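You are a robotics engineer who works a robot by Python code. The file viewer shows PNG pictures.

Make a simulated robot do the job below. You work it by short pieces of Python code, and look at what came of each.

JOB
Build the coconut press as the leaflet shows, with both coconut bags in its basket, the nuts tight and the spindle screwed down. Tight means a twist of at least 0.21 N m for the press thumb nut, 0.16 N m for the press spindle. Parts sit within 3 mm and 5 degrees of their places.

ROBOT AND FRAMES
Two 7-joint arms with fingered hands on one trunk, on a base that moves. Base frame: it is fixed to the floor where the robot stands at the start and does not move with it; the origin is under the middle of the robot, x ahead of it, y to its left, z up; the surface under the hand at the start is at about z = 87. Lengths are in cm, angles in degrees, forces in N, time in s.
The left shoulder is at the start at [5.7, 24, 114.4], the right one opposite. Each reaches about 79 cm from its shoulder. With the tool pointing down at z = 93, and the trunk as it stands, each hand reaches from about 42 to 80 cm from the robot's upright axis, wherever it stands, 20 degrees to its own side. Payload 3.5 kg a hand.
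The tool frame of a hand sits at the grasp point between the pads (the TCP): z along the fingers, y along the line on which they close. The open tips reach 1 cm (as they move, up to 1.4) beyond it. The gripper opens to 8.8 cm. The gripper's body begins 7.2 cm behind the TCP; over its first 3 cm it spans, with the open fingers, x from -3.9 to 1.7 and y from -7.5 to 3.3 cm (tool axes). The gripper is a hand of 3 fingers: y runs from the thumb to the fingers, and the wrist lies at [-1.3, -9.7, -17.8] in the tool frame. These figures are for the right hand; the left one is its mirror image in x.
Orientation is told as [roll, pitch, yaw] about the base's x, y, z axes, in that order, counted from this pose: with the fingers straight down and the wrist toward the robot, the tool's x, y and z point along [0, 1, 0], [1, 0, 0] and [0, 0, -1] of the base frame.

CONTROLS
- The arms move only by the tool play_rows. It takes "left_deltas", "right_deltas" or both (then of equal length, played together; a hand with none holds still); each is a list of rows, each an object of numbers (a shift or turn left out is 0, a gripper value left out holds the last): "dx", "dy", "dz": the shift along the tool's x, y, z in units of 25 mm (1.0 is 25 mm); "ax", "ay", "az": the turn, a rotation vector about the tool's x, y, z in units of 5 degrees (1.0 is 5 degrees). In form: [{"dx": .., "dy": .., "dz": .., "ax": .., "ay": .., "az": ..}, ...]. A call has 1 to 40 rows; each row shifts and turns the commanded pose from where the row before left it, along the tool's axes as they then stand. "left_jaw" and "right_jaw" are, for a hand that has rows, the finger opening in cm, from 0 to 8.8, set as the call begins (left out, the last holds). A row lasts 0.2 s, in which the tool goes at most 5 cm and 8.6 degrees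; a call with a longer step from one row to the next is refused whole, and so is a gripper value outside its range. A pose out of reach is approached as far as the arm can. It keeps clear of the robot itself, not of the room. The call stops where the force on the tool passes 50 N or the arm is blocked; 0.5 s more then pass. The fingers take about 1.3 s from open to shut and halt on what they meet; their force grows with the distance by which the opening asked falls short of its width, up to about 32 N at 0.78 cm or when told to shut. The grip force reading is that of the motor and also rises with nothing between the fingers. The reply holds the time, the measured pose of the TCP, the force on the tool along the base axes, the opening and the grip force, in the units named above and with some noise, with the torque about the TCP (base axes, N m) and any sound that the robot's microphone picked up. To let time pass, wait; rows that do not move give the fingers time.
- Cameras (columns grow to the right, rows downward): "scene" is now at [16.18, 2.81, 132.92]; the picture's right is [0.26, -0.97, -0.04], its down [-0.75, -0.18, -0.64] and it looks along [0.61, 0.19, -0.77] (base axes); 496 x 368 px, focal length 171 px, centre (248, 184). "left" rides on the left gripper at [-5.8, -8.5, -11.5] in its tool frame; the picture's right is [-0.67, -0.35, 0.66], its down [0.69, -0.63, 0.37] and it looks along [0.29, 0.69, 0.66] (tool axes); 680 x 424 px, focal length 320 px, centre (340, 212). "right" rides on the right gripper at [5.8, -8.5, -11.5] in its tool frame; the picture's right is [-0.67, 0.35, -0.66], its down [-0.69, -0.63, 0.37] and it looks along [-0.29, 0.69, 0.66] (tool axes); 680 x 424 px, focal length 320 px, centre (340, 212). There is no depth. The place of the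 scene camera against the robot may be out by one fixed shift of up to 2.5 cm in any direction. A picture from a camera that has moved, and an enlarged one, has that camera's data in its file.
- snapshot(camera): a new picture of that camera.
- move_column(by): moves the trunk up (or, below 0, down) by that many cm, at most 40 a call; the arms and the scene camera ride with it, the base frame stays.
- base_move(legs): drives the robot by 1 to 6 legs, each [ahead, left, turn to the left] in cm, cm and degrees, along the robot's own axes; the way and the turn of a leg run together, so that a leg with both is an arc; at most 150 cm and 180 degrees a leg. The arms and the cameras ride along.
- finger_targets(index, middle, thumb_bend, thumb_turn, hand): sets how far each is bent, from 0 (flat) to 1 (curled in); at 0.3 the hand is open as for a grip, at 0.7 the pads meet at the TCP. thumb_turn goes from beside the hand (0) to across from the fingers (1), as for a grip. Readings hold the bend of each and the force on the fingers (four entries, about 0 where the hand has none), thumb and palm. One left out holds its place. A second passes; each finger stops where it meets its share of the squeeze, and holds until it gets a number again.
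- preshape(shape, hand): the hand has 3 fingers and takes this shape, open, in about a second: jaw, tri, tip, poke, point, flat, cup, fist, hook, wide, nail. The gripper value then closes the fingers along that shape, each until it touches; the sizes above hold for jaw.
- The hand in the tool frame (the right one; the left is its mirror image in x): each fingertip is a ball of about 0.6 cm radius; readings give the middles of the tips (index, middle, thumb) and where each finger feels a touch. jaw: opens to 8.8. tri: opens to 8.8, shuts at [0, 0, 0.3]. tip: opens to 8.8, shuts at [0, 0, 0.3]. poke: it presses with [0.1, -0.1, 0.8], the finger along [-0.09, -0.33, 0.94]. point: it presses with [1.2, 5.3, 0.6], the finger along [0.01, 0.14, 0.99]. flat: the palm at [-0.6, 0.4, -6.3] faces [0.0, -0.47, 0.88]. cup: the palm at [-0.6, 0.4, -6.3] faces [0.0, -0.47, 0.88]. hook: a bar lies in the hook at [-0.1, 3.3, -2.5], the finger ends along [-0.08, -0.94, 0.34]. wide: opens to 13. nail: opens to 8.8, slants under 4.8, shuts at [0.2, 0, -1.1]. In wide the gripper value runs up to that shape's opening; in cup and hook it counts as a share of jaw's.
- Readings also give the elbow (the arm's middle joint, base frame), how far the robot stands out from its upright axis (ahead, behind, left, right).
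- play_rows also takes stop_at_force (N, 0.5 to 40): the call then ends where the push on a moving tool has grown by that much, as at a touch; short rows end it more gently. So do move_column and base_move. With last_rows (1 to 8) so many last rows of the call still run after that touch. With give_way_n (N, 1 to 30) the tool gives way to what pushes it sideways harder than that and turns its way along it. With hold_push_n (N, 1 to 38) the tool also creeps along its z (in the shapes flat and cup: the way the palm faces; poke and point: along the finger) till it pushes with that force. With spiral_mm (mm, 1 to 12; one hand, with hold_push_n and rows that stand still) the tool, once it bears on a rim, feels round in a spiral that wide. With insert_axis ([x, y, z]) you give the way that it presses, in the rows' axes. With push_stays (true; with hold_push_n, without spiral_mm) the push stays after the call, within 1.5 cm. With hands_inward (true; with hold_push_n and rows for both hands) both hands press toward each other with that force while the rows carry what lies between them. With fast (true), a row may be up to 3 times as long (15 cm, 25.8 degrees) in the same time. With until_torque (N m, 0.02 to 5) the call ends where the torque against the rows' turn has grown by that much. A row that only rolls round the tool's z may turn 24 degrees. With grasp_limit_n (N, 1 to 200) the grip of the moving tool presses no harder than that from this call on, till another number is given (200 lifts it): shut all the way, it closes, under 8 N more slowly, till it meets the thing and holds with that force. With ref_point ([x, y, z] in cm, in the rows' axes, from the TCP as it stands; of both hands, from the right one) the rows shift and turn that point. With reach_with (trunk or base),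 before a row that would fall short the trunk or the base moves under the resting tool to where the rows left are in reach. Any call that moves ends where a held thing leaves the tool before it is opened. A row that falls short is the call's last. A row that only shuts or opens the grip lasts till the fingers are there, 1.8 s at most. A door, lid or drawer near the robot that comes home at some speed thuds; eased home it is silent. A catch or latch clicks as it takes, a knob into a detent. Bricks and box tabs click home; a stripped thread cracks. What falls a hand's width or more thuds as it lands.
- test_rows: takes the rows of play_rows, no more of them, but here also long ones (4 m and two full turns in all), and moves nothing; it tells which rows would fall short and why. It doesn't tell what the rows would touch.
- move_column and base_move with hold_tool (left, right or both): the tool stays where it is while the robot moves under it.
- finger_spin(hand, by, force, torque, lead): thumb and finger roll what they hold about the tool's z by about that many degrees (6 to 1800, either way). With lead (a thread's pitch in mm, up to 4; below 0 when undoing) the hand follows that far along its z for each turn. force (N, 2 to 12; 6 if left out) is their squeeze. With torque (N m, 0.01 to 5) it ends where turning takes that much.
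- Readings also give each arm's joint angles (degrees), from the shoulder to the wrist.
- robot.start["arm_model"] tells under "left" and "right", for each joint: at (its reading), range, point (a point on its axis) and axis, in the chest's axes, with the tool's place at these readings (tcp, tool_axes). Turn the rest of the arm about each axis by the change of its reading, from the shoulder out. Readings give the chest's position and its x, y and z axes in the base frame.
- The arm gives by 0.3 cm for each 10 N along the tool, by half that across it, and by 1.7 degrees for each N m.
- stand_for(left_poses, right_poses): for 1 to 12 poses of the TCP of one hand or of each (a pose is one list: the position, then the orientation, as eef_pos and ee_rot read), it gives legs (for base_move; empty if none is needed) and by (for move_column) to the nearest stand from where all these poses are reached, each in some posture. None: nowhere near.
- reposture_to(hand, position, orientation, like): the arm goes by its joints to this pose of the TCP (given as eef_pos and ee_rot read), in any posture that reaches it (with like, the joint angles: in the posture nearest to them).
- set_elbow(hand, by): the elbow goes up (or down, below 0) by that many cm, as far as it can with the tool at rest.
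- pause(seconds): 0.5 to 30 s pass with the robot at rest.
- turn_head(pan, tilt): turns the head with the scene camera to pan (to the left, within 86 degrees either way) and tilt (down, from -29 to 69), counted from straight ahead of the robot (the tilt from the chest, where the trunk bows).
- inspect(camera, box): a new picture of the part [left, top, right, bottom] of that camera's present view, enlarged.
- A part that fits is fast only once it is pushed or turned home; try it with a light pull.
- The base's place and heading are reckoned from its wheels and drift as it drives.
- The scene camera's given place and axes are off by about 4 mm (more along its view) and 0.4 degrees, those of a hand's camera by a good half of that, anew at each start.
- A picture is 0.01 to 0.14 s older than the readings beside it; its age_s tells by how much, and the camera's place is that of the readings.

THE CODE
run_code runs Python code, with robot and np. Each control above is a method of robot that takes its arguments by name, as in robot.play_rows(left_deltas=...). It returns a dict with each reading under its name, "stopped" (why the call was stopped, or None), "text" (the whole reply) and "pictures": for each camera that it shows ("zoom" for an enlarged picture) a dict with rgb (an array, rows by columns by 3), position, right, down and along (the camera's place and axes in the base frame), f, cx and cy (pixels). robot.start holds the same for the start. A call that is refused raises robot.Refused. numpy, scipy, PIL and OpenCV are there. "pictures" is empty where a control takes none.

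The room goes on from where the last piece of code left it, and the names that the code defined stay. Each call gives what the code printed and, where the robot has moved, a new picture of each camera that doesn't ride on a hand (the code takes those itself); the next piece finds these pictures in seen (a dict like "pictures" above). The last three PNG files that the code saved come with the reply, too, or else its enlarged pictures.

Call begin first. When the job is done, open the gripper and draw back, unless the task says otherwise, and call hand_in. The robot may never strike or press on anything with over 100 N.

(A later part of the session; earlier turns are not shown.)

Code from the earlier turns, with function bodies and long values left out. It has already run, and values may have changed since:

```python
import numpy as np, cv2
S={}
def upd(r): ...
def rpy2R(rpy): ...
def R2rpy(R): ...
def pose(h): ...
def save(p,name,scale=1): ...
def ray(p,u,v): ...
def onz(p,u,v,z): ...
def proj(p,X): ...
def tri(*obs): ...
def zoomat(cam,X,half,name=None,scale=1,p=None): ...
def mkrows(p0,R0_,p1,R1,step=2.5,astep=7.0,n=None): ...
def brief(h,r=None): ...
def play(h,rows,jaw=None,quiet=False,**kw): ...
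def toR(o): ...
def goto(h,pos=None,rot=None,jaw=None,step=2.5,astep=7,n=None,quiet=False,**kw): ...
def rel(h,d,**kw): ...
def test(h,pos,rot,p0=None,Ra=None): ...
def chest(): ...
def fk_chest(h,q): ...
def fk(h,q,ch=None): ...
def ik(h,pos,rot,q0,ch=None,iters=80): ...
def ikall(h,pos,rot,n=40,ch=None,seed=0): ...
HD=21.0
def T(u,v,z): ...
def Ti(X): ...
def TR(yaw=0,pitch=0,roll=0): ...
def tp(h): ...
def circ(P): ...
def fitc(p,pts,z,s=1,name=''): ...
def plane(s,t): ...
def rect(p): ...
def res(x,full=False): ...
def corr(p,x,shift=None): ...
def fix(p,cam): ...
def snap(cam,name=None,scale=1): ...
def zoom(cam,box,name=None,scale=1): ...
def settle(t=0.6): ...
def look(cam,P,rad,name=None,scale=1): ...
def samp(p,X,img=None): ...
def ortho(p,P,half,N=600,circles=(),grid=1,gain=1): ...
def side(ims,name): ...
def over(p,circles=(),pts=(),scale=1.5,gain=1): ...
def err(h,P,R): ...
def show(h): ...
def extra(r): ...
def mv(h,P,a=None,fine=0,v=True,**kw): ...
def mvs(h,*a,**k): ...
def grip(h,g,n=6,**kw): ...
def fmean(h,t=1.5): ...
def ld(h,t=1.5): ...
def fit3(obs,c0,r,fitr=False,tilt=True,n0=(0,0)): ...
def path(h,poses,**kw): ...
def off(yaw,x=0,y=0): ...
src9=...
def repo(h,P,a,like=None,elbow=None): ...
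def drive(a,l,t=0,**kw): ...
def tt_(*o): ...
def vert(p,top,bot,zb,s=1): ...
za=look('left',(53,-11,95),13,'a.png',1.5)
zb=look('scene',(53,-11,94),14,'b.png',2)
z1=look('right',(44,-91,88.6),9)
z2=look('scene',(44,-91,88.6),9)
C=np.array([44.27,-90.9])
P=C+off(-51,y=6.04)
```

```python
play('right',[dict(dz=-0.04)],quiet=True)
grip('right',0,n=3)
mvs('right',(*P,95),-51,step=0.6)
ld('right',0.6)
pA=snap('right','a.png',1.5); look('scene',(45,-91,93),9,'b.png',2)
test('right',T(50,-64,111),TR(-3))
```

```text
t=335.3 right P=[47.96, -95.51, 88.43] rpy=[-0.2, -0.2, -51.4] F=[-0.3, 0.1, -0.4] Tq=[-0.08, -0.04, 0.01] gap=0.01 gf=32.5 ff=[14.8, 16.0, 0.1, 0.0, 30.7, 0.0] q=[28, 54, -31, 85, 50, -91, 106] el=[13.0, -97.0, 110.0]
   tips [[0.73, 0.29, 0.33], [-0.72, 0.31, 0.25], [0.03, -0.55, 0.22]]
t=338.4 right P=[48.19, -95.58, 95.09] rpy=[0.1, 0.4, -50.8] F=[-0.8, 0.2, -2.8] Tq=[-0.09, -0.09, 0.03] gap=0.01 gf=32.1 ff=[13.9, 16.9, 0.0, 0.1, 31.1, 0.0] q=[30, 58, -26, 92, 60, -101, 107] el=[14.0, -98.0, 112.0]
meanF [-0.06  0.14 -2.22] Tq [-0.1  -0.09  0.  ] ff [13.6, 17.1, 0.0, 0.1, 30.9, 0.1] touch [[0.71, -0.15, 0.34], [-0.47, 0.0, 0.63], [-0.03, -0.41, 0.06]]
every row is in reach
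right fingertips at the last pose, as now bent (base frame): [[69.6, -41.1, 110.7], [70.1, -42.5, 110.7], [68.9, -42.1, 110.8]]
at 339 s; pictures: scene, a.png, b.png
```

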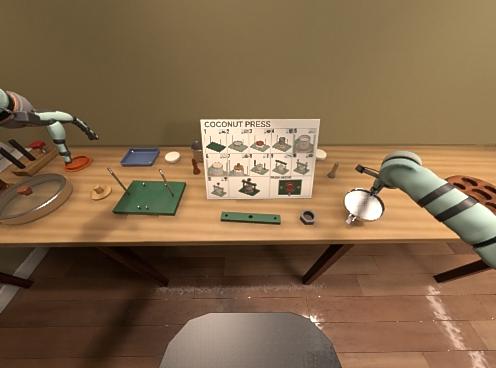

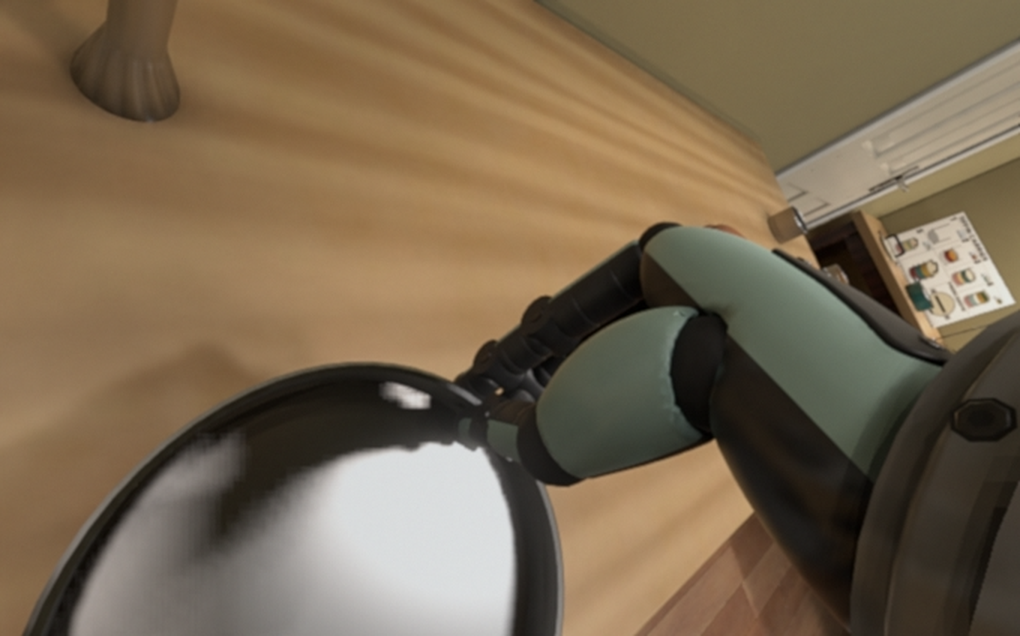

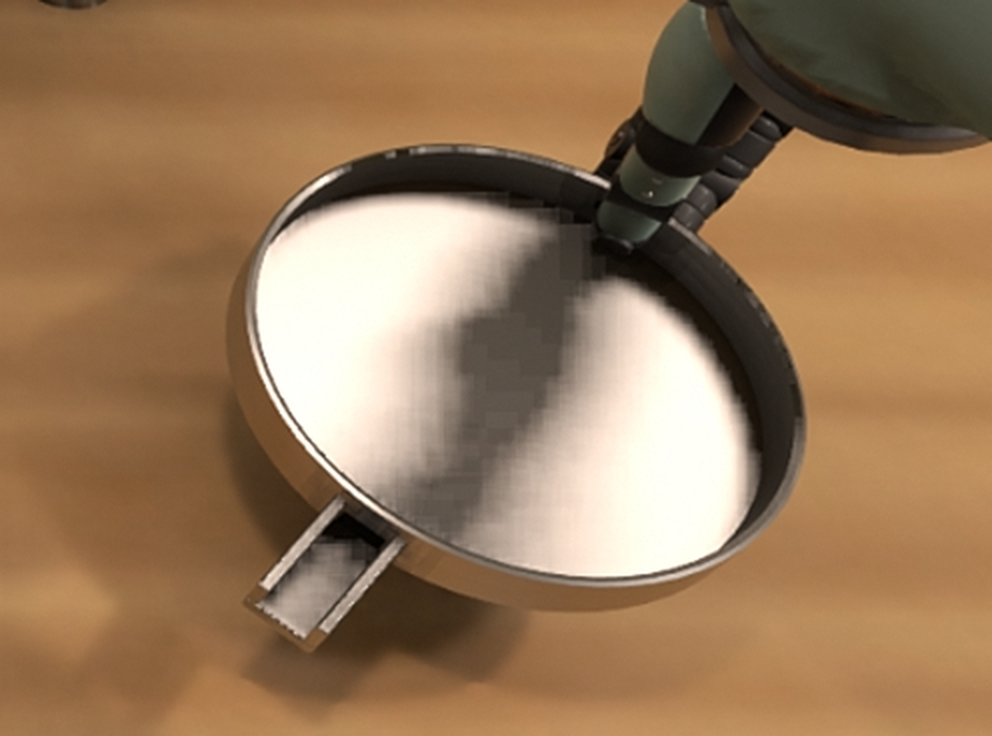

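```python
mvs('right',(50,-64,111),-3,step=1.8,astep=3)
pB=snap('right')
drive(2,42)
ld('right',0.5);show('right');show('left')
pC=snap('right');side([pB,pC],'a.png')
zb=look('scene',(52,-12,98),16,'b.png',2)
```

```text
t=344.7 right P=[49.93, -63.89, 110.96] rpy=[-0.2, 0.0, -2.9] F=[0.4, 0.7, -2.7] Tq=[-0.0, -0.2, 0.01] gap=0.01 gf=31.6 ff=[12.8, 18.3, 0.0, 0.1, 31.2, 0.0] q=[61, 39, -37, 106, 82, -123, 100] el=[26.0, -87.0, 117.0]
robot u,v,hd [-1.39 -8.76] 0.8 stop None
meanF [-0.34  0.17 -2.06] Tq [ 0.01 -0.17  0.  ] ff [12.3, 18.6, 0.0, 0.0, 31.6, 0.1] touch [[0.85, -0.11, 0.35], [-0.56, 0.03, 0.77], [-0.02, -0.45, 0.23]]
t=348.9 right P=[51.86, -21.04, 110.85] rpy=[-0.0, -0.1, -2.1] F=[1.2, -0.9, -2.6] Tq=[0.01, -0.17, 0.0] gap=0.01 gf=32.0 ff=[12.3, 18.6, 0.0, 0.0, 31.6, 0.1] q=[61, 39, -37, 106, 82, -123, 100] el=[29.0, -45.0, 117.0]
t=348.9 left P=[47.2, 34.78, 116.26] rpy=[0.1, 0.2, 0.8] F=[-0.4, 0.4, 0.2] Tq=[0.03, -0.0, -0.02] gap=8.77 gf=0.1 ff=[0.0, 0.1, 0.0, 0.0, 0.0, 0.0] q=[70, 99, -63, 104, 106, -65, 45] el=[10.0, 44.0, 134.0]
at 349 s; pictures: scene, a.png, b.png
```

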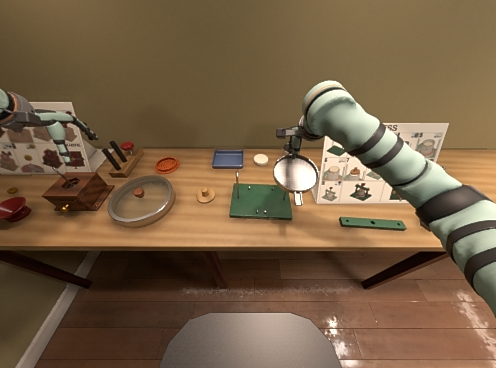

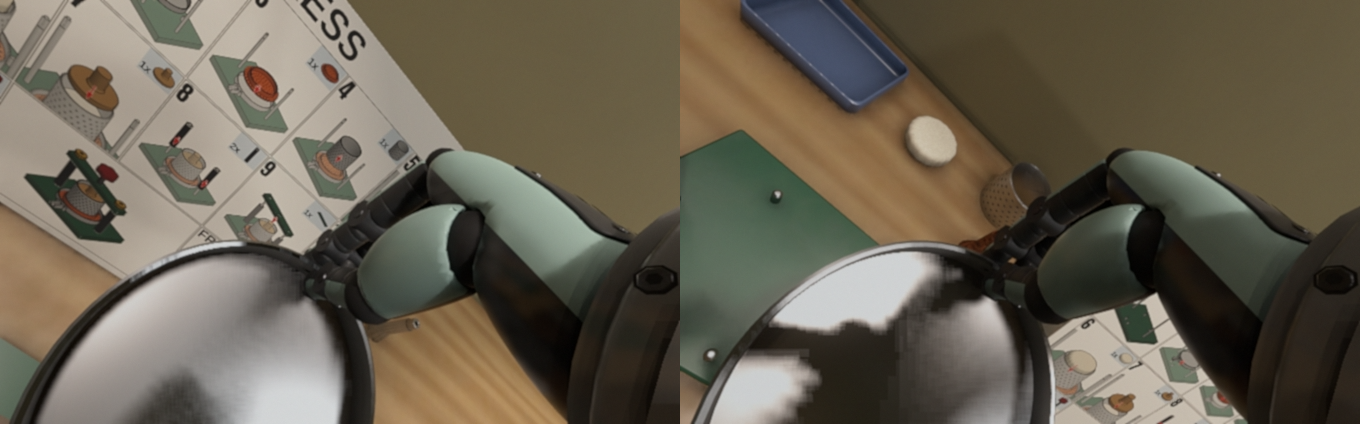

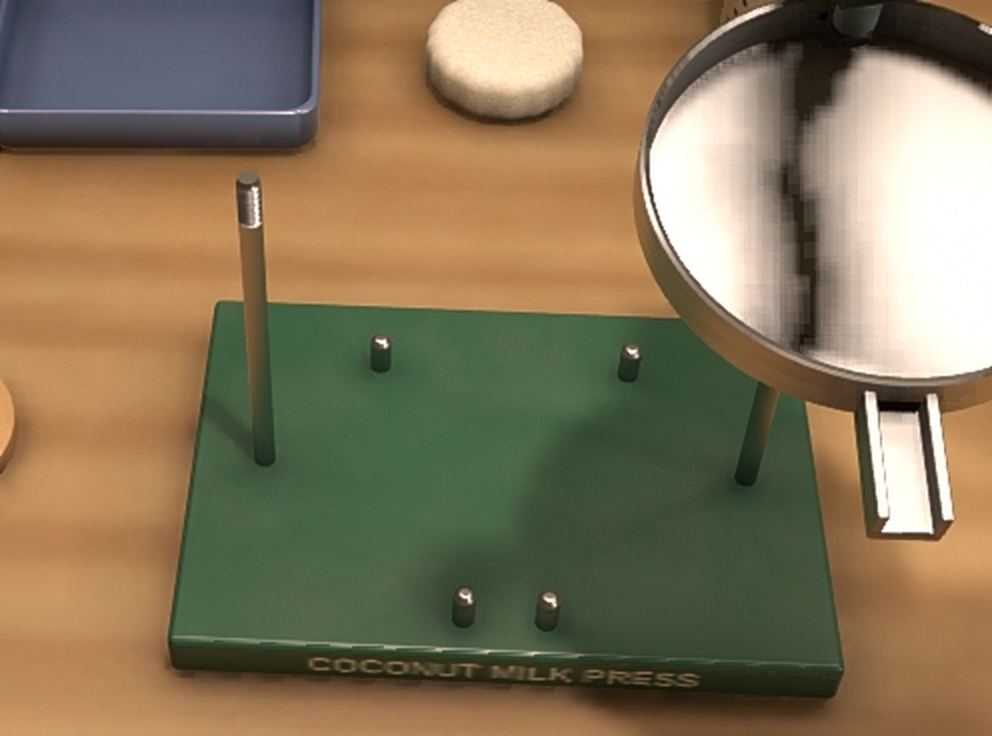

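```python
Q={n:Ti(onz(zb,uv[0]/2,uv[1]/2,88.85)) for n,uv in dict(rodL=(265,458),rodR=(745,478),pBL=(380,364),pBR=(628,373),pFL=(463,618),pFR=(546,622)).items()}
for n in Q:print(n,Q[n].round(2))
PC=(Q['rodL']+Q['rodR'])[:2]/2;d=Q['rodL']-Q['rodR'];PH=np.degrees(np.arctan2(-d[0],d[1]));print(PC,PH,circ([Q[k] for k in('pBL','pBR','pFL','pFR')]))
P=PC+off(PH,y=6.04)
mvs('right',(*P,108),(PH,12,0),step=2,astep=3)
mvs('right',(*P,94),(PH,12,0),step=1.5)
zb=look('scene',(51,-12,91),10,'b.png',2); pr=snap('right','a.png',1.5)
```

```text
rodL [52.5  -3.9  88.85]
rodR [ 51.72 -21.57  88.85]
pBL [57.13 -8.15 88.85]
pBR [ 56.76 -17.73  88.85]
pFL [ 45.6  -11.03  88.85]
pFR [ 45.46 -13.88  88.85]
[ 52.11048893 -12.73447925] -2.500700534044652 (array([ 52.14998666, -12.75615627]), np.float64(6.781353746967086), np.float64(0.004018185937167296))
t=351.2 right P=[58.16, -13.05, 108.0] rpy=[-0.0, 11.8, -2.2] F=[0.2, 0.0, -1.7] Tq=[-0.0, -0.17, -0.01] gap=0.01 gf=32.4 ff=[12.4, 18.7, 0.0, 0.0, 31.4, 0.0] q=[74, 21, -41, 68, 80, -114, 86] el=[33.0, -34.0, 119.0]
t=354.0 right P=[58.27, -12.96, 94.02] rpy=[-0.0, 12.1, -2.7] F=[0.0, 0.0, -1.2] Tq=[0.0, -0.13, 0.01] gap=0.01 gf=31.8 ff=[12.6, 18.6, 0.0, 0.0, 31.4, 0.1] q=[63, 16, -47, 60, 63, -92, 77] el=[31.0, -33.0, 113.0]
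at 354 s; pictures: scene, b.png, a.png
```

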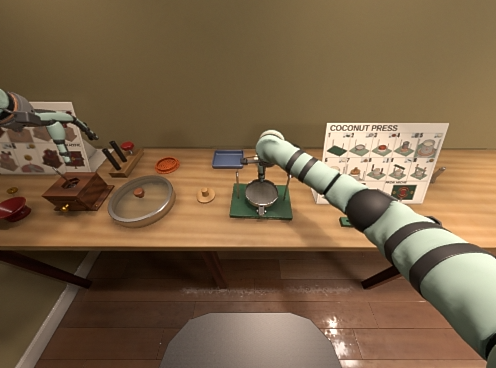

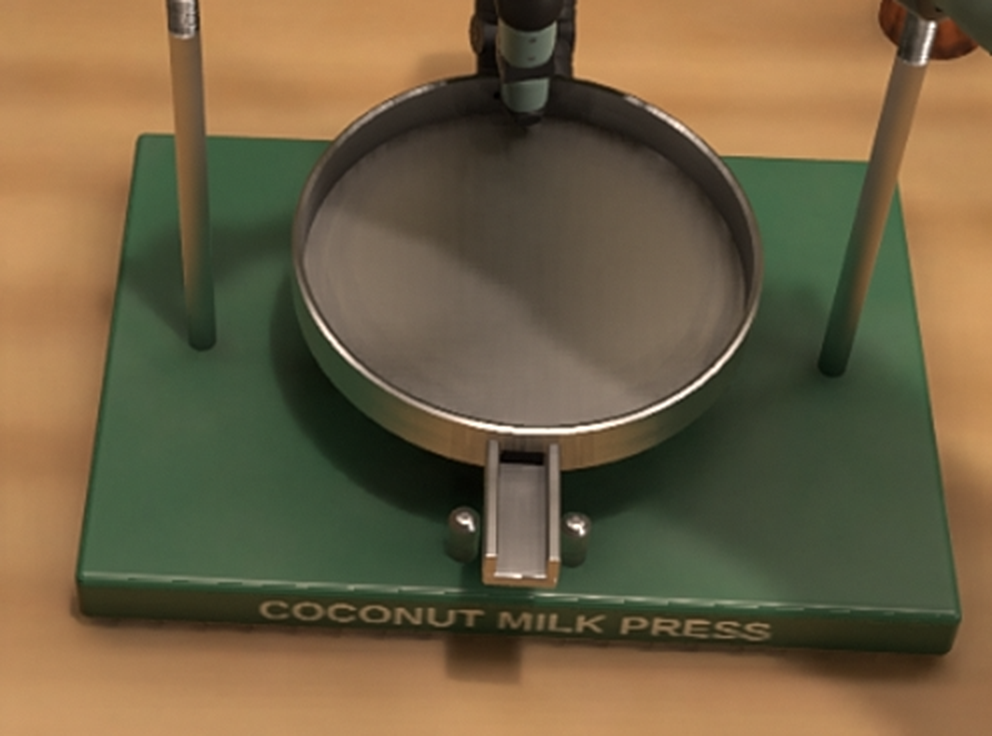

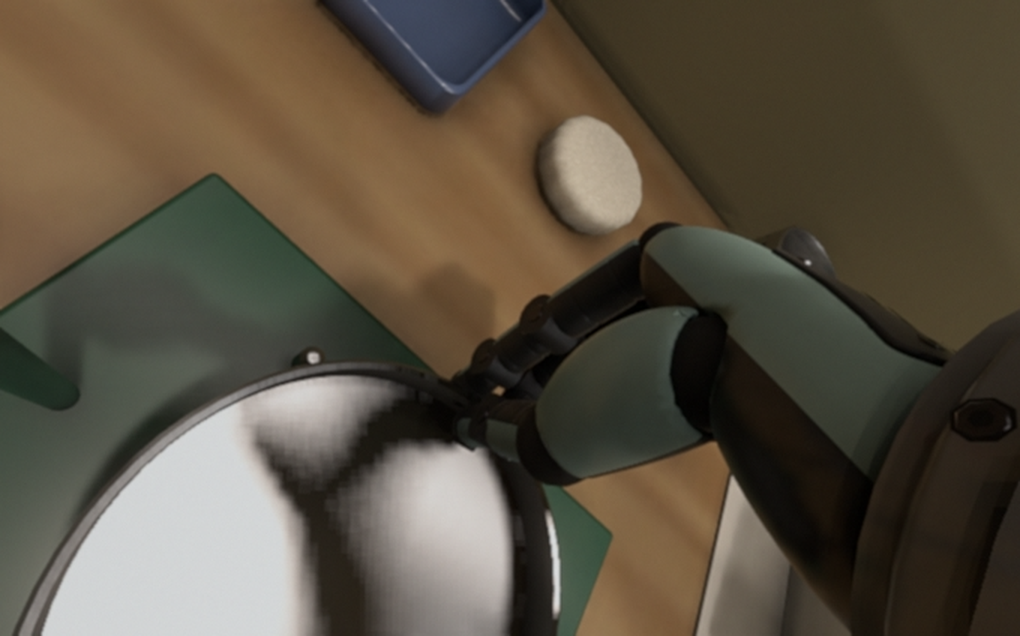

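```python
c,n,rr=fit3([(zb,2,[(297,250),(330,155),(420,90),(620,91),(710,150),(757,260),(700,365),(600,420),(520,431),(400,400),(330,335)]),(pr,1.5,[(32,622),(110,497),(230,397),(340,368),(420,377),(550,540),(555,600)])],(52,-12.7,94),6.04,fitr=True)
def onplane(p,u,v,c,n):
    o,d=ray(p,u,v);o=Ti(o);d=Ti(d);return o+d*((c-o)@n)/(d@n)
sp=[onplane(zb,u/2,v/2,c-0.65*n,n) for u,v in [(492,441),(555,444),(487,557),(553,560)]]
print(np.round(sp,2)); m=(sp[2]+sp[3])/2;print('spout dir',np.degrees(np.arctan2(*(c-m)[1::-1])))
```

```text
c [ 51.75 -12.58  94.16] n [-0.021  0.025  0.999] tilt 1.9 dia 12.02 maxres 0.133
[[ 45.86 -11.59  93.36]
 [ 45.76 -13.15  93.4 ]
 [ 42.52 -11.34  93.28]
 [ 42.42 -12.92  93.32]]
spout dir -2.7812513394654954
at 354 s; pictures: none, as the robot has not moved
```

```python
Pn=tp('right')[0]+np.array([0.35,-0.12,0])
mvs('right',(Pn[0],Pn[1],92.5),(PH,13,0),step=0.5)
mv('right',(Pn[0],Pn[1],90.0),(PH,13,0),step=0.2,stop_at_force=4.5)
ld('right',0.6)
zb=look('scene',(51,-12,90),9,'b.png',2); pr=snap('right','a.png',1.5)
```

```text
t=355.9 right P=[58.69, -13.1, 92.6] rpy=[-0.3, 13.1, -2.6] F=[0.1, 0.3, -2.0] Tq=[0.01, -0.14, -0.02] gap=0.01 gf=31.7 ff=[12.4, 19.5, 0.0, 0.1, 31.7, 0.1] q=[64, 15, -48, 55, 62, -89, 74] el=[30.0, -32.0, 113.0]
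   !! stopped in row 14 (right hand): the force on the tool changed by as much as was asked; the commanded pose now lies on the row's line, as far along as the tool got
t=359.6 right P=[58.63, -12.97, 90.56] rpy=[0.2, 12.9, -2.5] F=[-1.6, -0.7, -0.8] Tq=[-0.02, -0.16, 0.02] gap=0.01 gf=32.0 ff=[11.6, 20.3, 0.0, 0.0, 33.0, 0.0] q=[63, 14, -48, 52, 60, -85, 72] el=[30.0, -32.0, 113.0]
meanF [-0.86 -0.09 -0.2 ] Tq [ 0.01 -0.17  0.04] ff [11.7, 20.2, 0.0, 0.0, 33.0, 0.1] touch [[0.78, -0.15, 0.4], [-0.47, 0.04, 0.72], [0.05, -0.44, 0.21]]
at 360 s; pictures: scene, b.png, a.png
```

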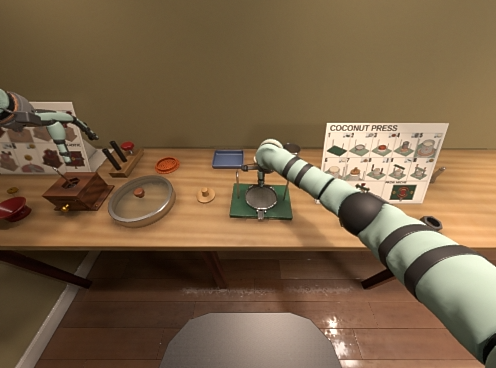

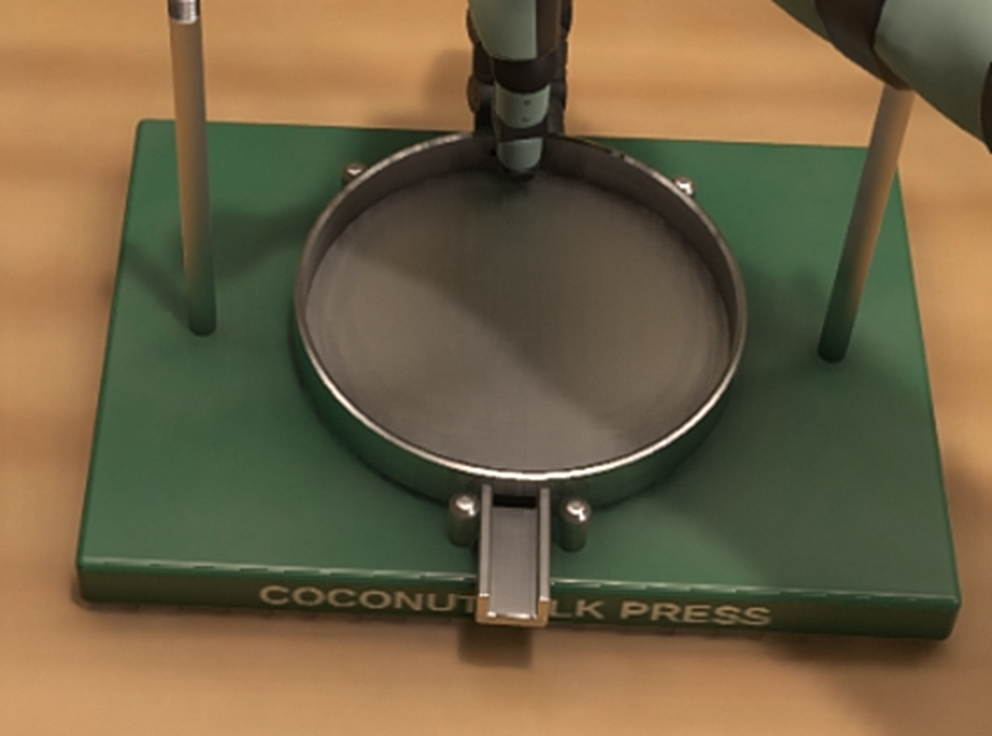

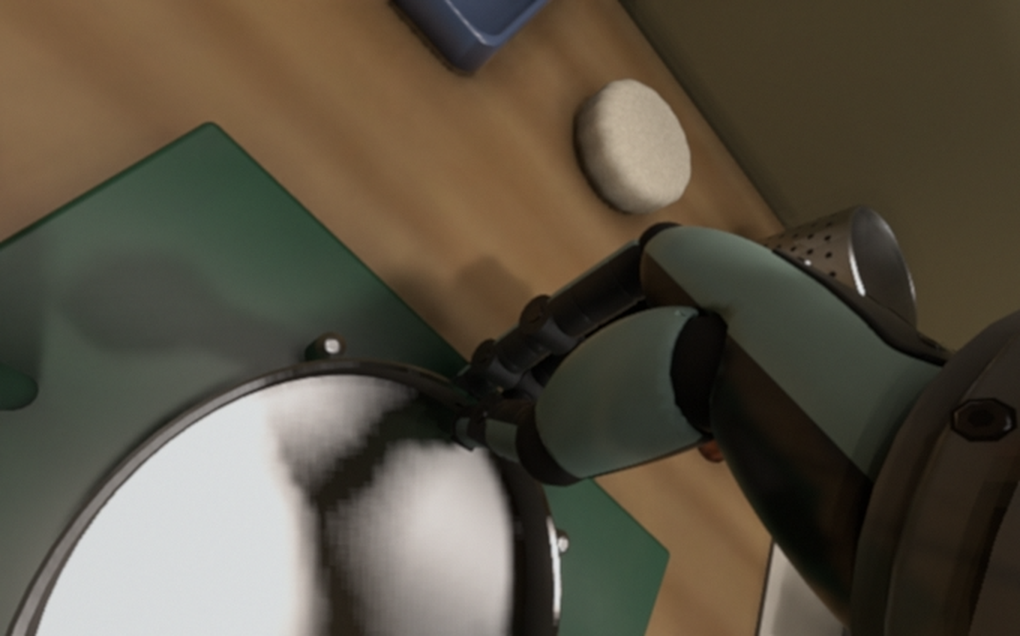

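```python
grip('right',2.0,n=3)
Pn=tp('right')[0]
mvs('right',(Pn[0],Pn[1],95),(PH,13,0),step=0.8)
mvs('right',(55,-17,110),(PH,8,0))
zb=look('scene',(51,-12.7,90),9); pr=look('right',(51,-12.7,90),9)
side([ortho(pr,(51.5,-12.7,90.55),10,circles=[(*PC,6.15),(*PC,6.78)]),ortho(zb,(51.5,-12.7,90.55),10,circles=[(*PC,6.15),(*PC,6.78)])],'a.png')
```

```text
t=361.9 right P=[58.61, -12.96, 90.53] rpy=[0.3, 13.2, -2.5] F=[0.2, 0.6, 1.4] Tq=[0.03, 0.04, 0.02] gap=2.21 gf=0.1 ff=[0.2, 0.1, 0.0, 0.0, 0.1, 0.1] q=[63, 14, -48, 52, 60, -85, 72] el=[30.0, -31.0, 113.0]
   tips [[0.78, 1.63, 0.34], [-0.84, 1.61, 0.33], [-0.05, -1.68, 0.18]]
t=364.0 right P=[58.54, -13.14, 95.27] rpy=[0.2, 12.7, -2.7] F=[0.6, 0.3, -0.3] Tq=[0.01, 0.01, -0.01] gap=2.21 gf=0.1 ff=[0.1, 0.0, 0.0, 0.0, 0.0, 0.0] q=[64, 16, -46, 60, 64, -94, 77] el=[31.0, -33.0, 114.0]
t=366.3 right P=[55.06, -16.85, 109.78] rpy=[-0.0, 8.1, -2.3] F=[0.2, -0.5, 0.1] Tq=[-0.01, 0.01, 0.01] gap=2.21 gf=0.0 ff=[0.1, 0.0, 0.0, 0.0, 0.1, 0.0] q=[67, 29, -38, 87, 84, -123, 95] el=[31.0, -39.0, 118.0]
at 366 s; pictures: scene, a.png
```

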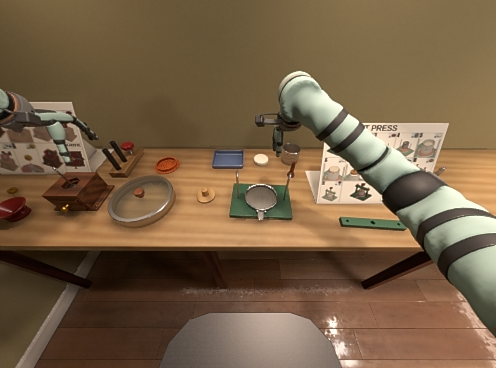

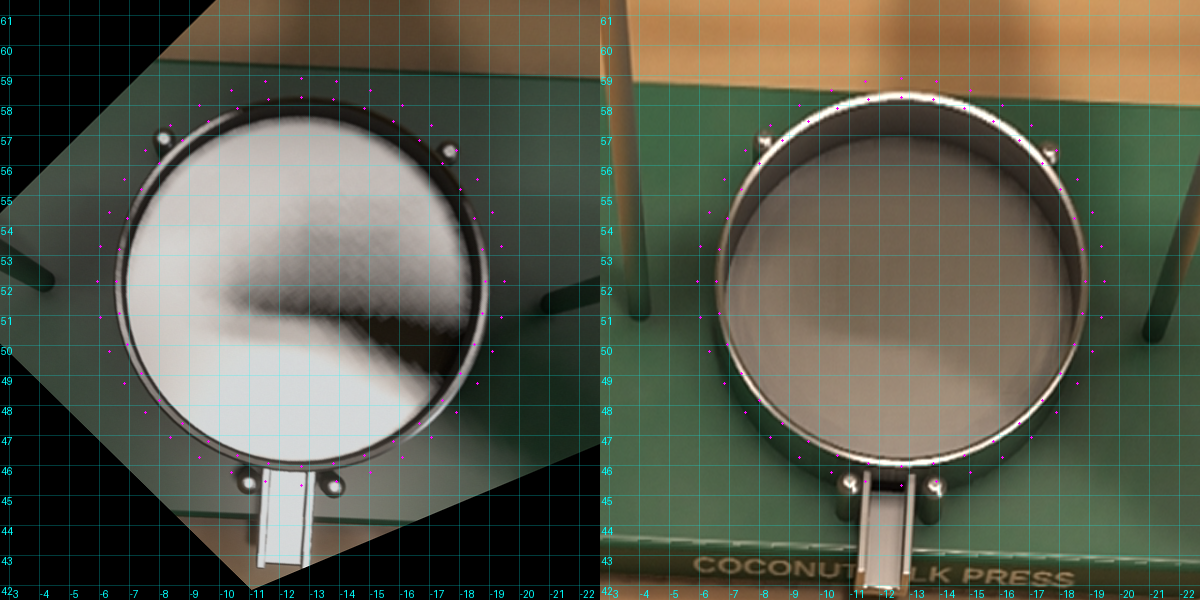

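```python
mvs('right',(48,-20,116),(0,8,0))
test('right',T(42,-22,120),TR(40,45,0))
mv('right',(42,-22,120),(40,45,0))
pr=snap('right','a.png',1.5)
upd(robot.turn_head(pan=0,tilt=68));ps=snap('scene','b.png',2);upd(robot.turn_head(pan=0,tilt=45))
```

```text
t=368.1 right P=[48.15, -20.15, 116.22] rpy=[-0.1, 8.1, -0.0] F=[-0.5, -0.4, 0.1] Tq=[0.0, 0.0, -0.01] gap=2.21 gf=0.0 ff=[0.0, 0.0, 0.0, 0.0, 0.0, 0.0] q=[71, 43, -39, 107, 107, -135, 112] el=[30.0, -45.0, 122.0]
every row is in reach
right fingertips at the last pose, as now bent (base frame): [[46.7, -4.4, 118.5], [48.0, -5.1, 118.5], [46.2, -6.7, 120.9]]
t=370.5 right P=[41.87, -22.0, 120.02] rpy=[-0.3, 44.8, 39.8] F=[0.9, -0.0, 0.7] Tq=[0.02, 0.0, 0.0] gap=2.21 gf=0.1 ff=[0.0, 0.0, 0.1, 0.0, 0.0, 0.1] q=[93, 47, -64, 87, 155, -140, 77] el=[31.0, -43.0, 133.0]
at 373 s; pictures: scene, a.png, b.png
```

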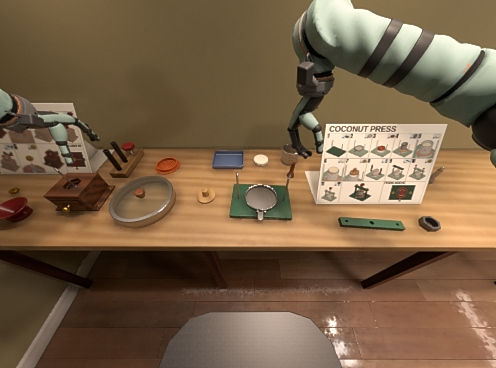

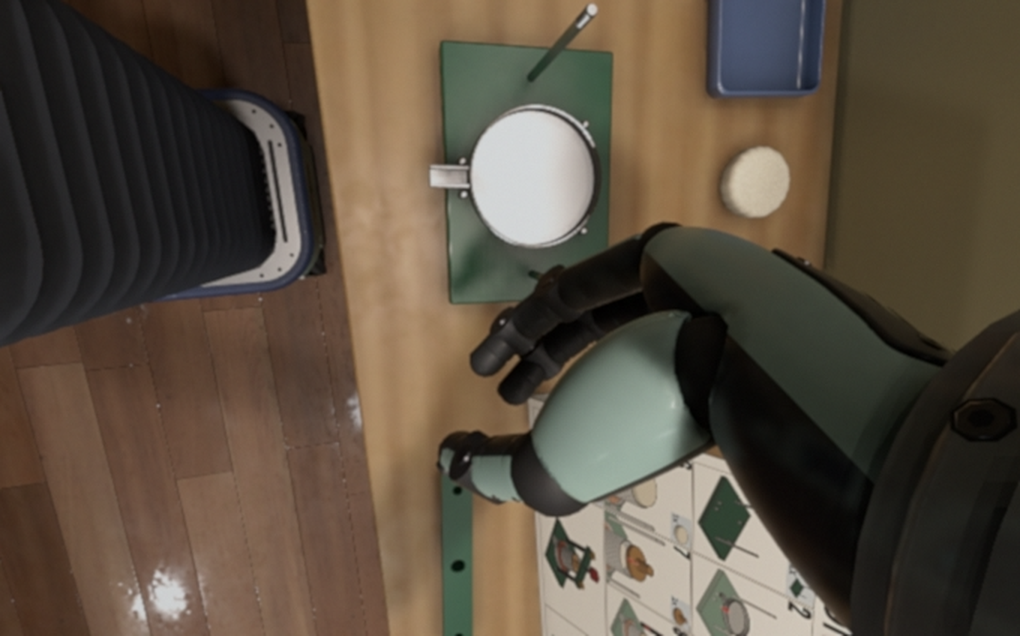

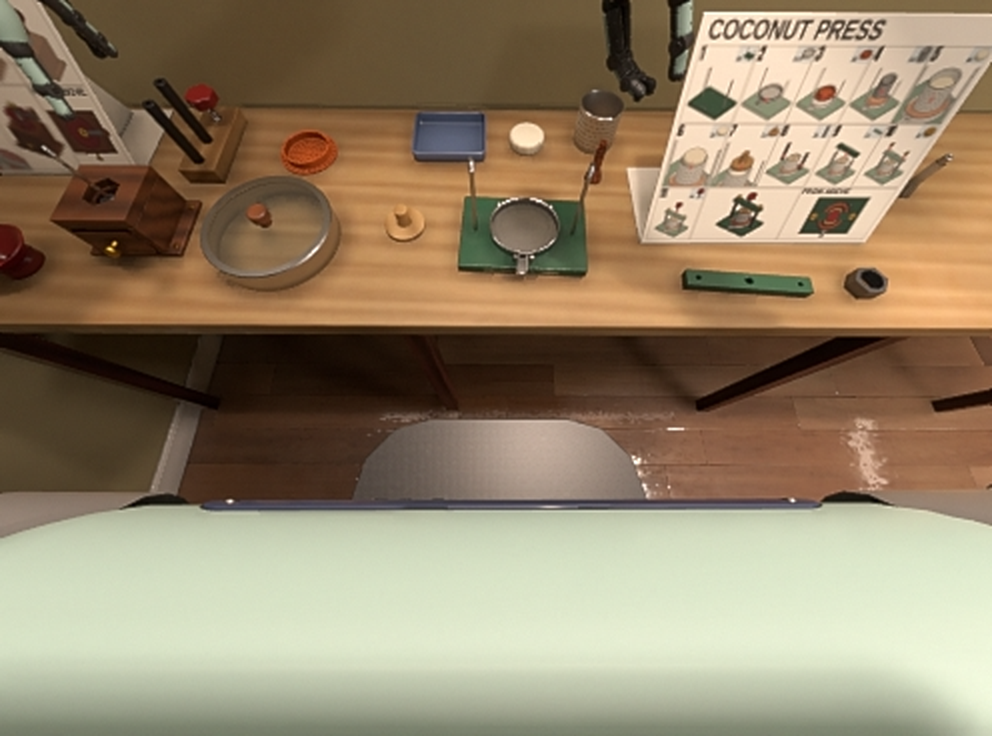

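```python
for uv in [(455,408),(702,408),(215,406)]: print('foot',Ti(onz(ps,uv[0]/2,uv[1]/2,0)).round(1))
print('edge',Ti(onz(ps,250,326/2,87)).round(1))
print('base front',Ti(onz(pr,322/1.5,200/1.5,5)).round(1),Ti(onz(pr,310/1.5,200/1.5,20)).round(1))
for z in (80,87,95): print('column',Ti(onz(ps,250,420/2,z)).round(1))
mvs('right',(46,-34,122),(0,0,0))
mvs('left',(47,34,122),(0,0,0))
drive(10,12,-0.8)
mvs('left',(70,38,108),(-10,0,0))
za=look('left',(72,31,88),7,'a.png',1.5); zb=look('scene',(72,31,88),7,'b.png',2)
```

```text
foot [39.5  8.8  0. ]
foot [ 40.4 -94.2   0. ]
foot [ 39.5 108.4   0. ]
edge [33.7 -8.5 87. ]
base front [21.7 -9.2  5. ] [21.3 -9.9 20. ]
column [18.9 -8.7 80. ]
column [17.5 -8.6 87. ]
column [15.9 -8.4 95. ]
t=375.8 right P=[45.84, -34.03, 121.88] rpy=[0.0, 0.4, 0.2] F=[-0.7, 0.2, -0.3] Tq=[0.0, -0.04, -0.01] gap=2.21 gf=0.1 ff=[0.1, 0.1, 0.0, 0.0, 0.0, 0.1] q=[71, 78, -42, 118, 107, -104, 88] el=[20.0, -57.0, 131.0]
t=377.2 left P=[47.04, 34.01, 122.0] rpy=[0.0, -0.1, 0.1] F=[0.1, -0.1, -0.5] Tq=[0.03, -0.0, 0.01] gap=8.77 gf=0.1 ff=[0.0, 0.0, 0.1, 0.0, 0.0, 0.0] q=[76, 99, -60, 101, 112, -74, 46] el=[10.0, 43.0, 135.0]
robot u,v,hd [8.71 3.76] 0.2 stop None
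t=382.6 left P=[69.9, 37.77, 108.03] rpy=[0.1, -0.1, -10.0] F=[-0.6, 0.1, 0.1] Tq=[-0.0, 0.02, 0.0] gap=8.77 gf=0.1 ff=[0.1, 0.0, 0.1, 0.0, 0.0, 0.0] q=[70, 68, -63, 78, 96, -62, 35] el=[33.0, 50.0, 127.0]
at 383 s; pictures: scene, a.png, b.png
```

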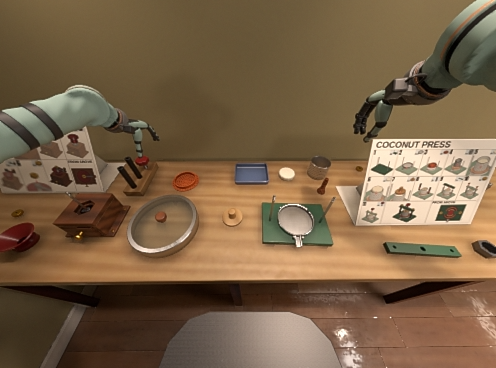

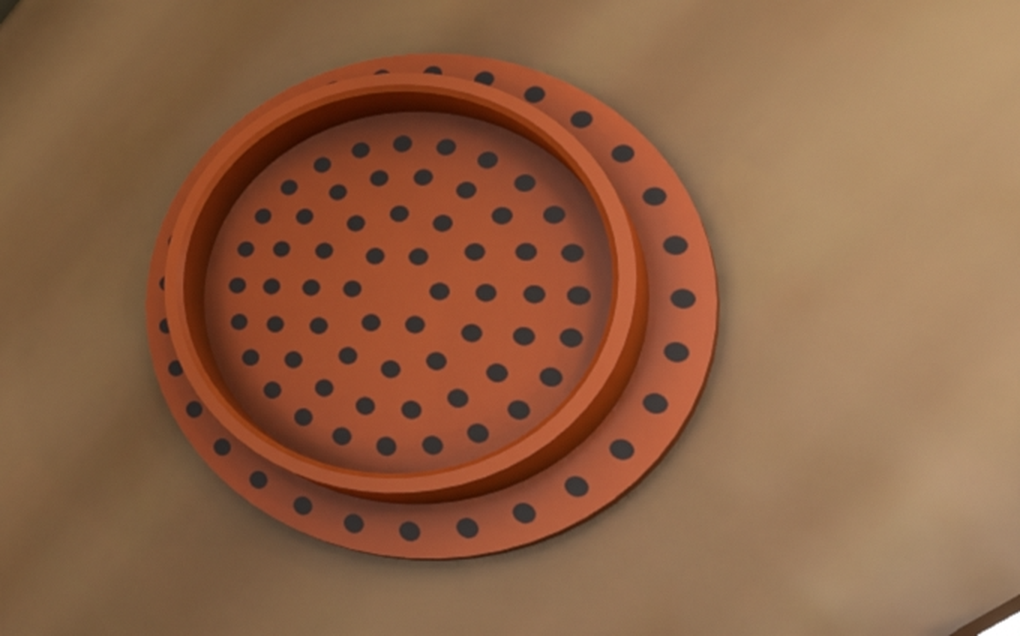

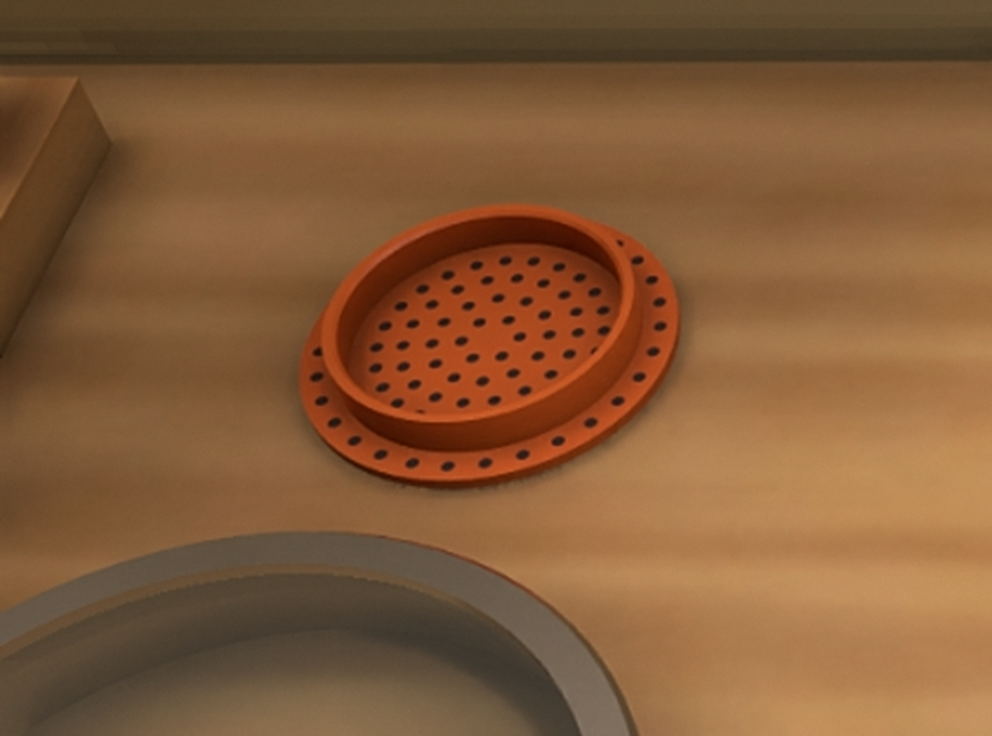

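```python
fit3([(za,1.5,[(165,290),(230,143),(410,73),(580,143),(637,280),(570,428),(400,493),(235,432)]),(zb,2,[(321,345),(380,255),(510,205),(610,233),(634,290),(570,378),(440,422),(350,400)])],(72,31,88.5),4.5,fitr=True,tilt=False)
fit3([(za,1.5,[(147,310),(440,53),(640,135),(717,300),(640,480),(430,558),(220,475)]),(zb,2,[(300,380),(679,310),(600,430),(450,482),(340,445)])],(72,31,87.3),5.7,fitr=True,tilt=False)
fitc(za,[(205,290),(420,112),(560,165),(300,140)],87.35,1.5,'inner')
zb=look('scene',(51,-12,92),12,'b.png',2)
```

```text
c [73.16 31.65 88.76] n [0. 0. 1.] tilt 0.0 dia 9.35 maxres 0.242
c [73.18 31.67 87.37] n [0. 0. 1.] tilt 0.0 dia 11.5 maxres 0.229
inner c [73.24 31.71] dia 8.46 err 0.03
at 383 s; pictures: b.png
```

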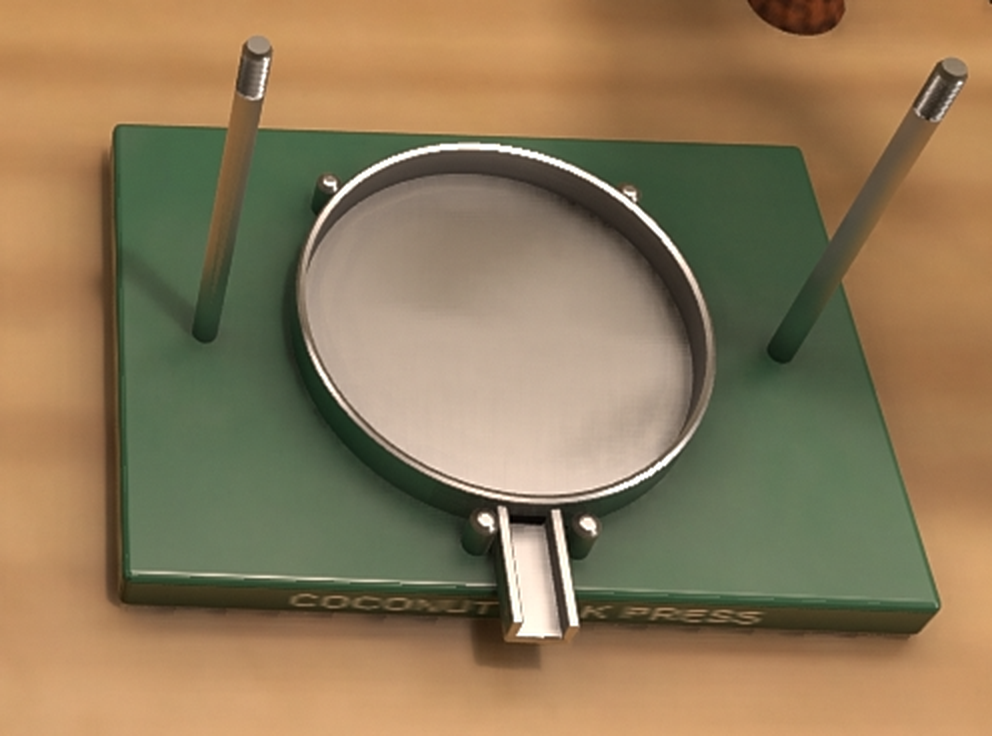

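```python
print([Ti(onz(zb,u/2,v/2,88.85)).round(2) for u,v in [(205,334),(780,354)]])
fitc(zb,[(296,290),(350,181),(470,143),(610,187),(715,360),(660,465),(540,505),(400,459)],90.6,2,'tray')
upd(robot.preshape(shape='wide',hand='left'))
grip('left',10.6,n=3)
C=np.array([73.2,31.68]);yw=-10
P=C+off(yw,x=-0.1)
mvs('left',(*P,93),yw)
mv('left',(*P,88.25),yw,step=0.3,stop_at_force=3.5)
print(S.get('left_touch'),S['left_fingertips'])
snap('left','a.png',1.5); look('scene',(73,31,89),8,'b.png',2)
```

```text
[array([52.33, -3.88, 88.85]), array([ 51.6 , -21.53,  88.85])]
tray c [ 52.08 -12.71] dia 12.42 err 0.05
t=385.4 left P=[69.87, 37.78, 108.04] rpy=[0.1, -0.1, -10.0] F=[0.7, 0.1, 0.4] Tq=[0.03, -0.0, 0.0] gap=10.39 gf=0.0 ff=[0.0, 0.0, 0.0, 0.0, 0.0, 0.0] q=[70, 68, -63, 78, 96, -62, 35] el=[33.0, 50.0, 127.0]
   tips [[-0.56, 5.87, -0.29], [0.91, 5.89, -0.15], [-0.01, -6.01, -0.38]]
t=387.7 left P=[73.51, 31.75, 93.12] rpy=[0.1, -0.1, -10.0] F=[0.2, 0.0, 0.6] Tq=[-0.02, 0.02, -0.01] gap=10.38 gf=0.0 ff=[0.0, 0.0, 0.0, 0.0, 0.1, 0.1] q=[63, 47, -68, 59, 80, -46, 33] el=[37.0, 43.0, 119.0]
t=392.0 left P=[72.88, 31.56, 88.12] rpy=[0.1, -0.1, -10.0] F=[0.3, -0.9, 0.7] Tq=[-0.01, -0.02, 0.02] gap=10.38 gf=0.0 ff=[0.1, 0.0, 0.0, 0.0, 0.0, 0.1] q=[60, 43, -68, 53, 78, -40, 29] el=[37.0, 42.0, 116.0]
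None [[-0.56, 5.87, -0.29], [0.91, 5.89, -0.15], [-0.01, -6.01, -0.38]]
at 392 s; pictures: scene, a.png, b.png
```

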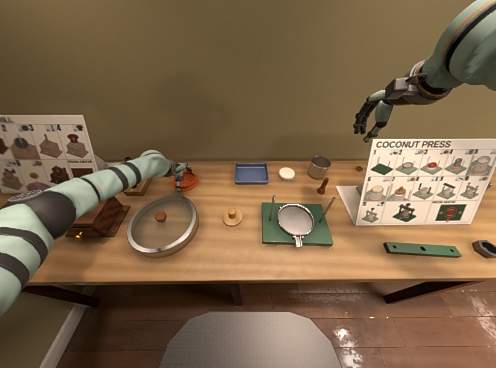

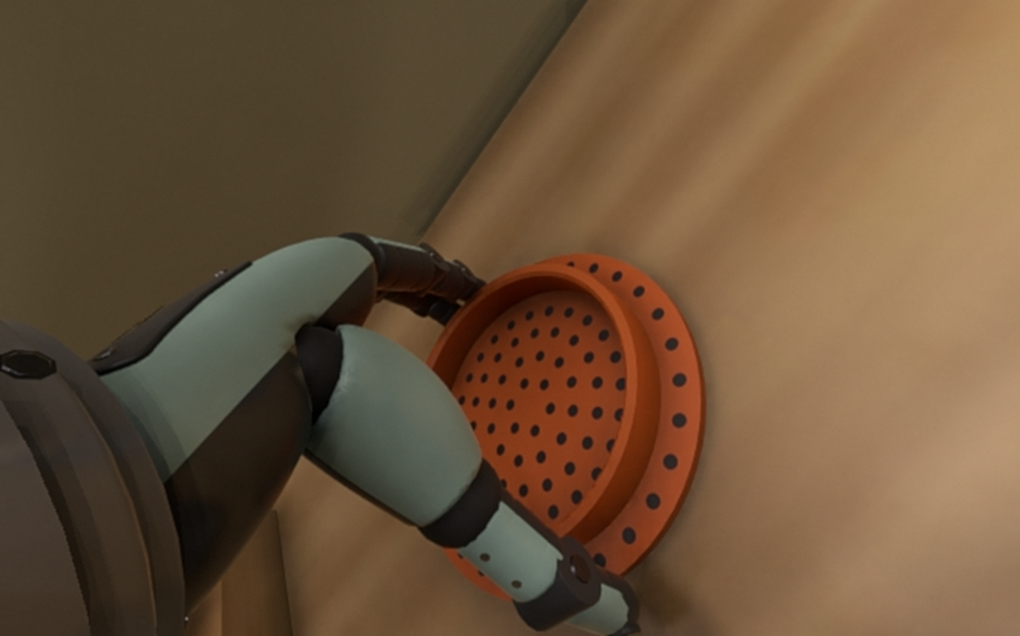

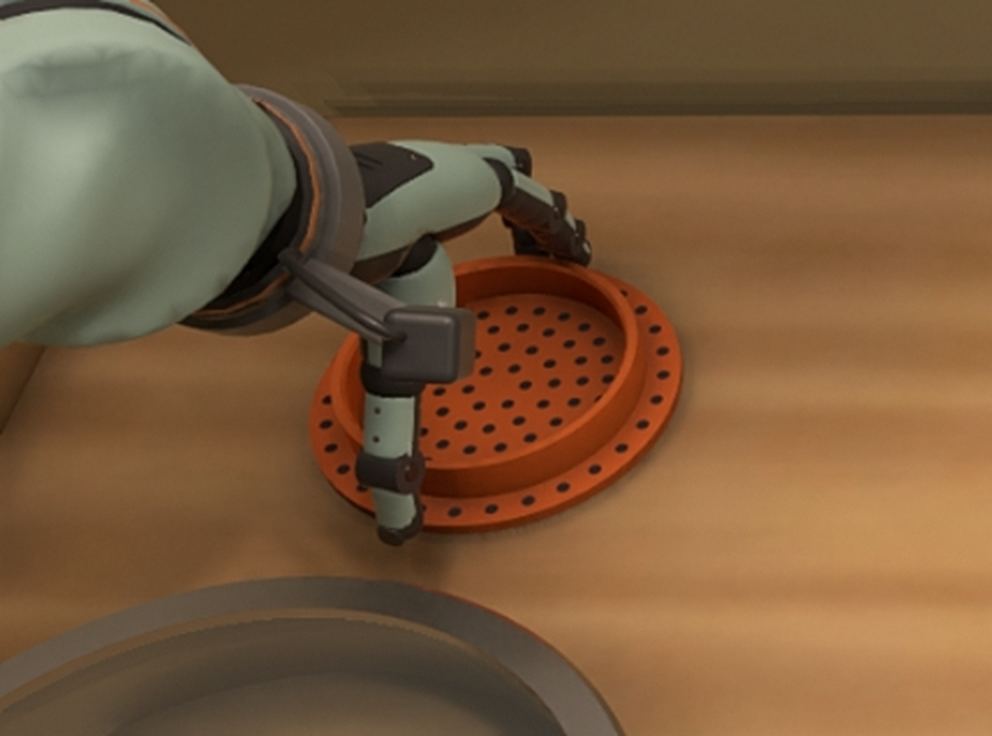

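```python
for i in range(2): settle(1);print(tp('left'))
mvs('left',(*P,88.15),yw,n=1)
for i in range(2): settle(1);print(tp('left'))
grip('left',0,grasp_limit_n=12,n=8)
ld('left',0.5)
mvs('left',(*P,91),yw,step=0.5)
for i in range(2): settle(1);print(tp('left'))
ld('left',0.5)
za=snap('left','a.png',1.5); zb=look('scene',(73,31,91),8,'b.png',2)
```

```text
(array([72.88, 31.56, 88.13]), array([  0.1,  -0.1, -10. ]))
(array([72.88, 31.56, 88.13]), array([  0.1,  -0.1, -10. ]))
t=395.1 left P=[73.41, 31.54, 88.19] rpy=[-0.4, 0.4, -9.9] F=[0.2, 0.2, -0.2] Tq=[-0.02, 0.03, 0.04] gap=10.38 gf=0.0 ff=[0.0, 0.0, 0.1, 0.0, 0.0, 0.0] q=[60, 42, -68, 50, 80, -40, 26] el=[37.0, 41.0, 116.0]
(array([73.41, 31.56, 88.19]), array([-0.4,  0.4, -9.9]))
(array([73.41, 31.55, 88.19]), array([-0.4,  0.4, -9.9]))
t=399.5 left P=[73.23, 31.58, 88.32] rpy=[-0.4, -0.1, -9.9] F=[-1.3, -0.3, 4.9] Tq=[-0.06, -0.27, 0.05] gap=9.1 gf=11.8 ff=[13.0, 4.5, 0.0, 0.0, 17.8, 0.0] q=[60, 42, -68, 51, 80, -40, 26] el=[37.0, 41.0, 116.0]
   tips [[-0.46, 4.89, 0.21], [1.02, 5.02, 0.2], [-0.07, -5.63, -0.13]]
meanF [-0.64  0.13  5.68] Tq [-0.03 -0.27  0.02] ff [13.6, 4.7, 0.0, 0.0, 18.7, 0.0] touch [[-0.65, 4.26, -0.47], [0.56, 5.2, 0.94], [-0.15, -5.13, -0.53]]
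t=402.1 left P=[73.29, 31.54, 90.75] rpy=[0.1, 0.4, -9.9] F=[0.6, 0.1, -0.4] Tq=[0.0, 0.04, -0.02] gap=9.1 gf=12.2 ff=[10.4, 3.8, 0.1, 0.0, 14.2, 0.0] q=[62, 45, -68, 56, 80, -44, 31] el=[38.0, 42.0, 117.0]
(array([73.29, 31.55, 90.75]), array([ 0.1,  0.4, -9.9]))
(array([73.29, 31.55, 90.75]), array([ 0.1,  0.4, -9.9]))
meanF [ 0.2  -0.04 -0.36] Tq [-0.    0.02 -0.02] ff [10.6, 5.1, 0.0, 0.1, 14.3, 0.0] touch [[-0.53, 4.27, -0.63], [0.66, 4.49, 0.68], [-0.08, -5.01, -0.57]]
at 405 s; pictures: scene, a.png, b.png
```

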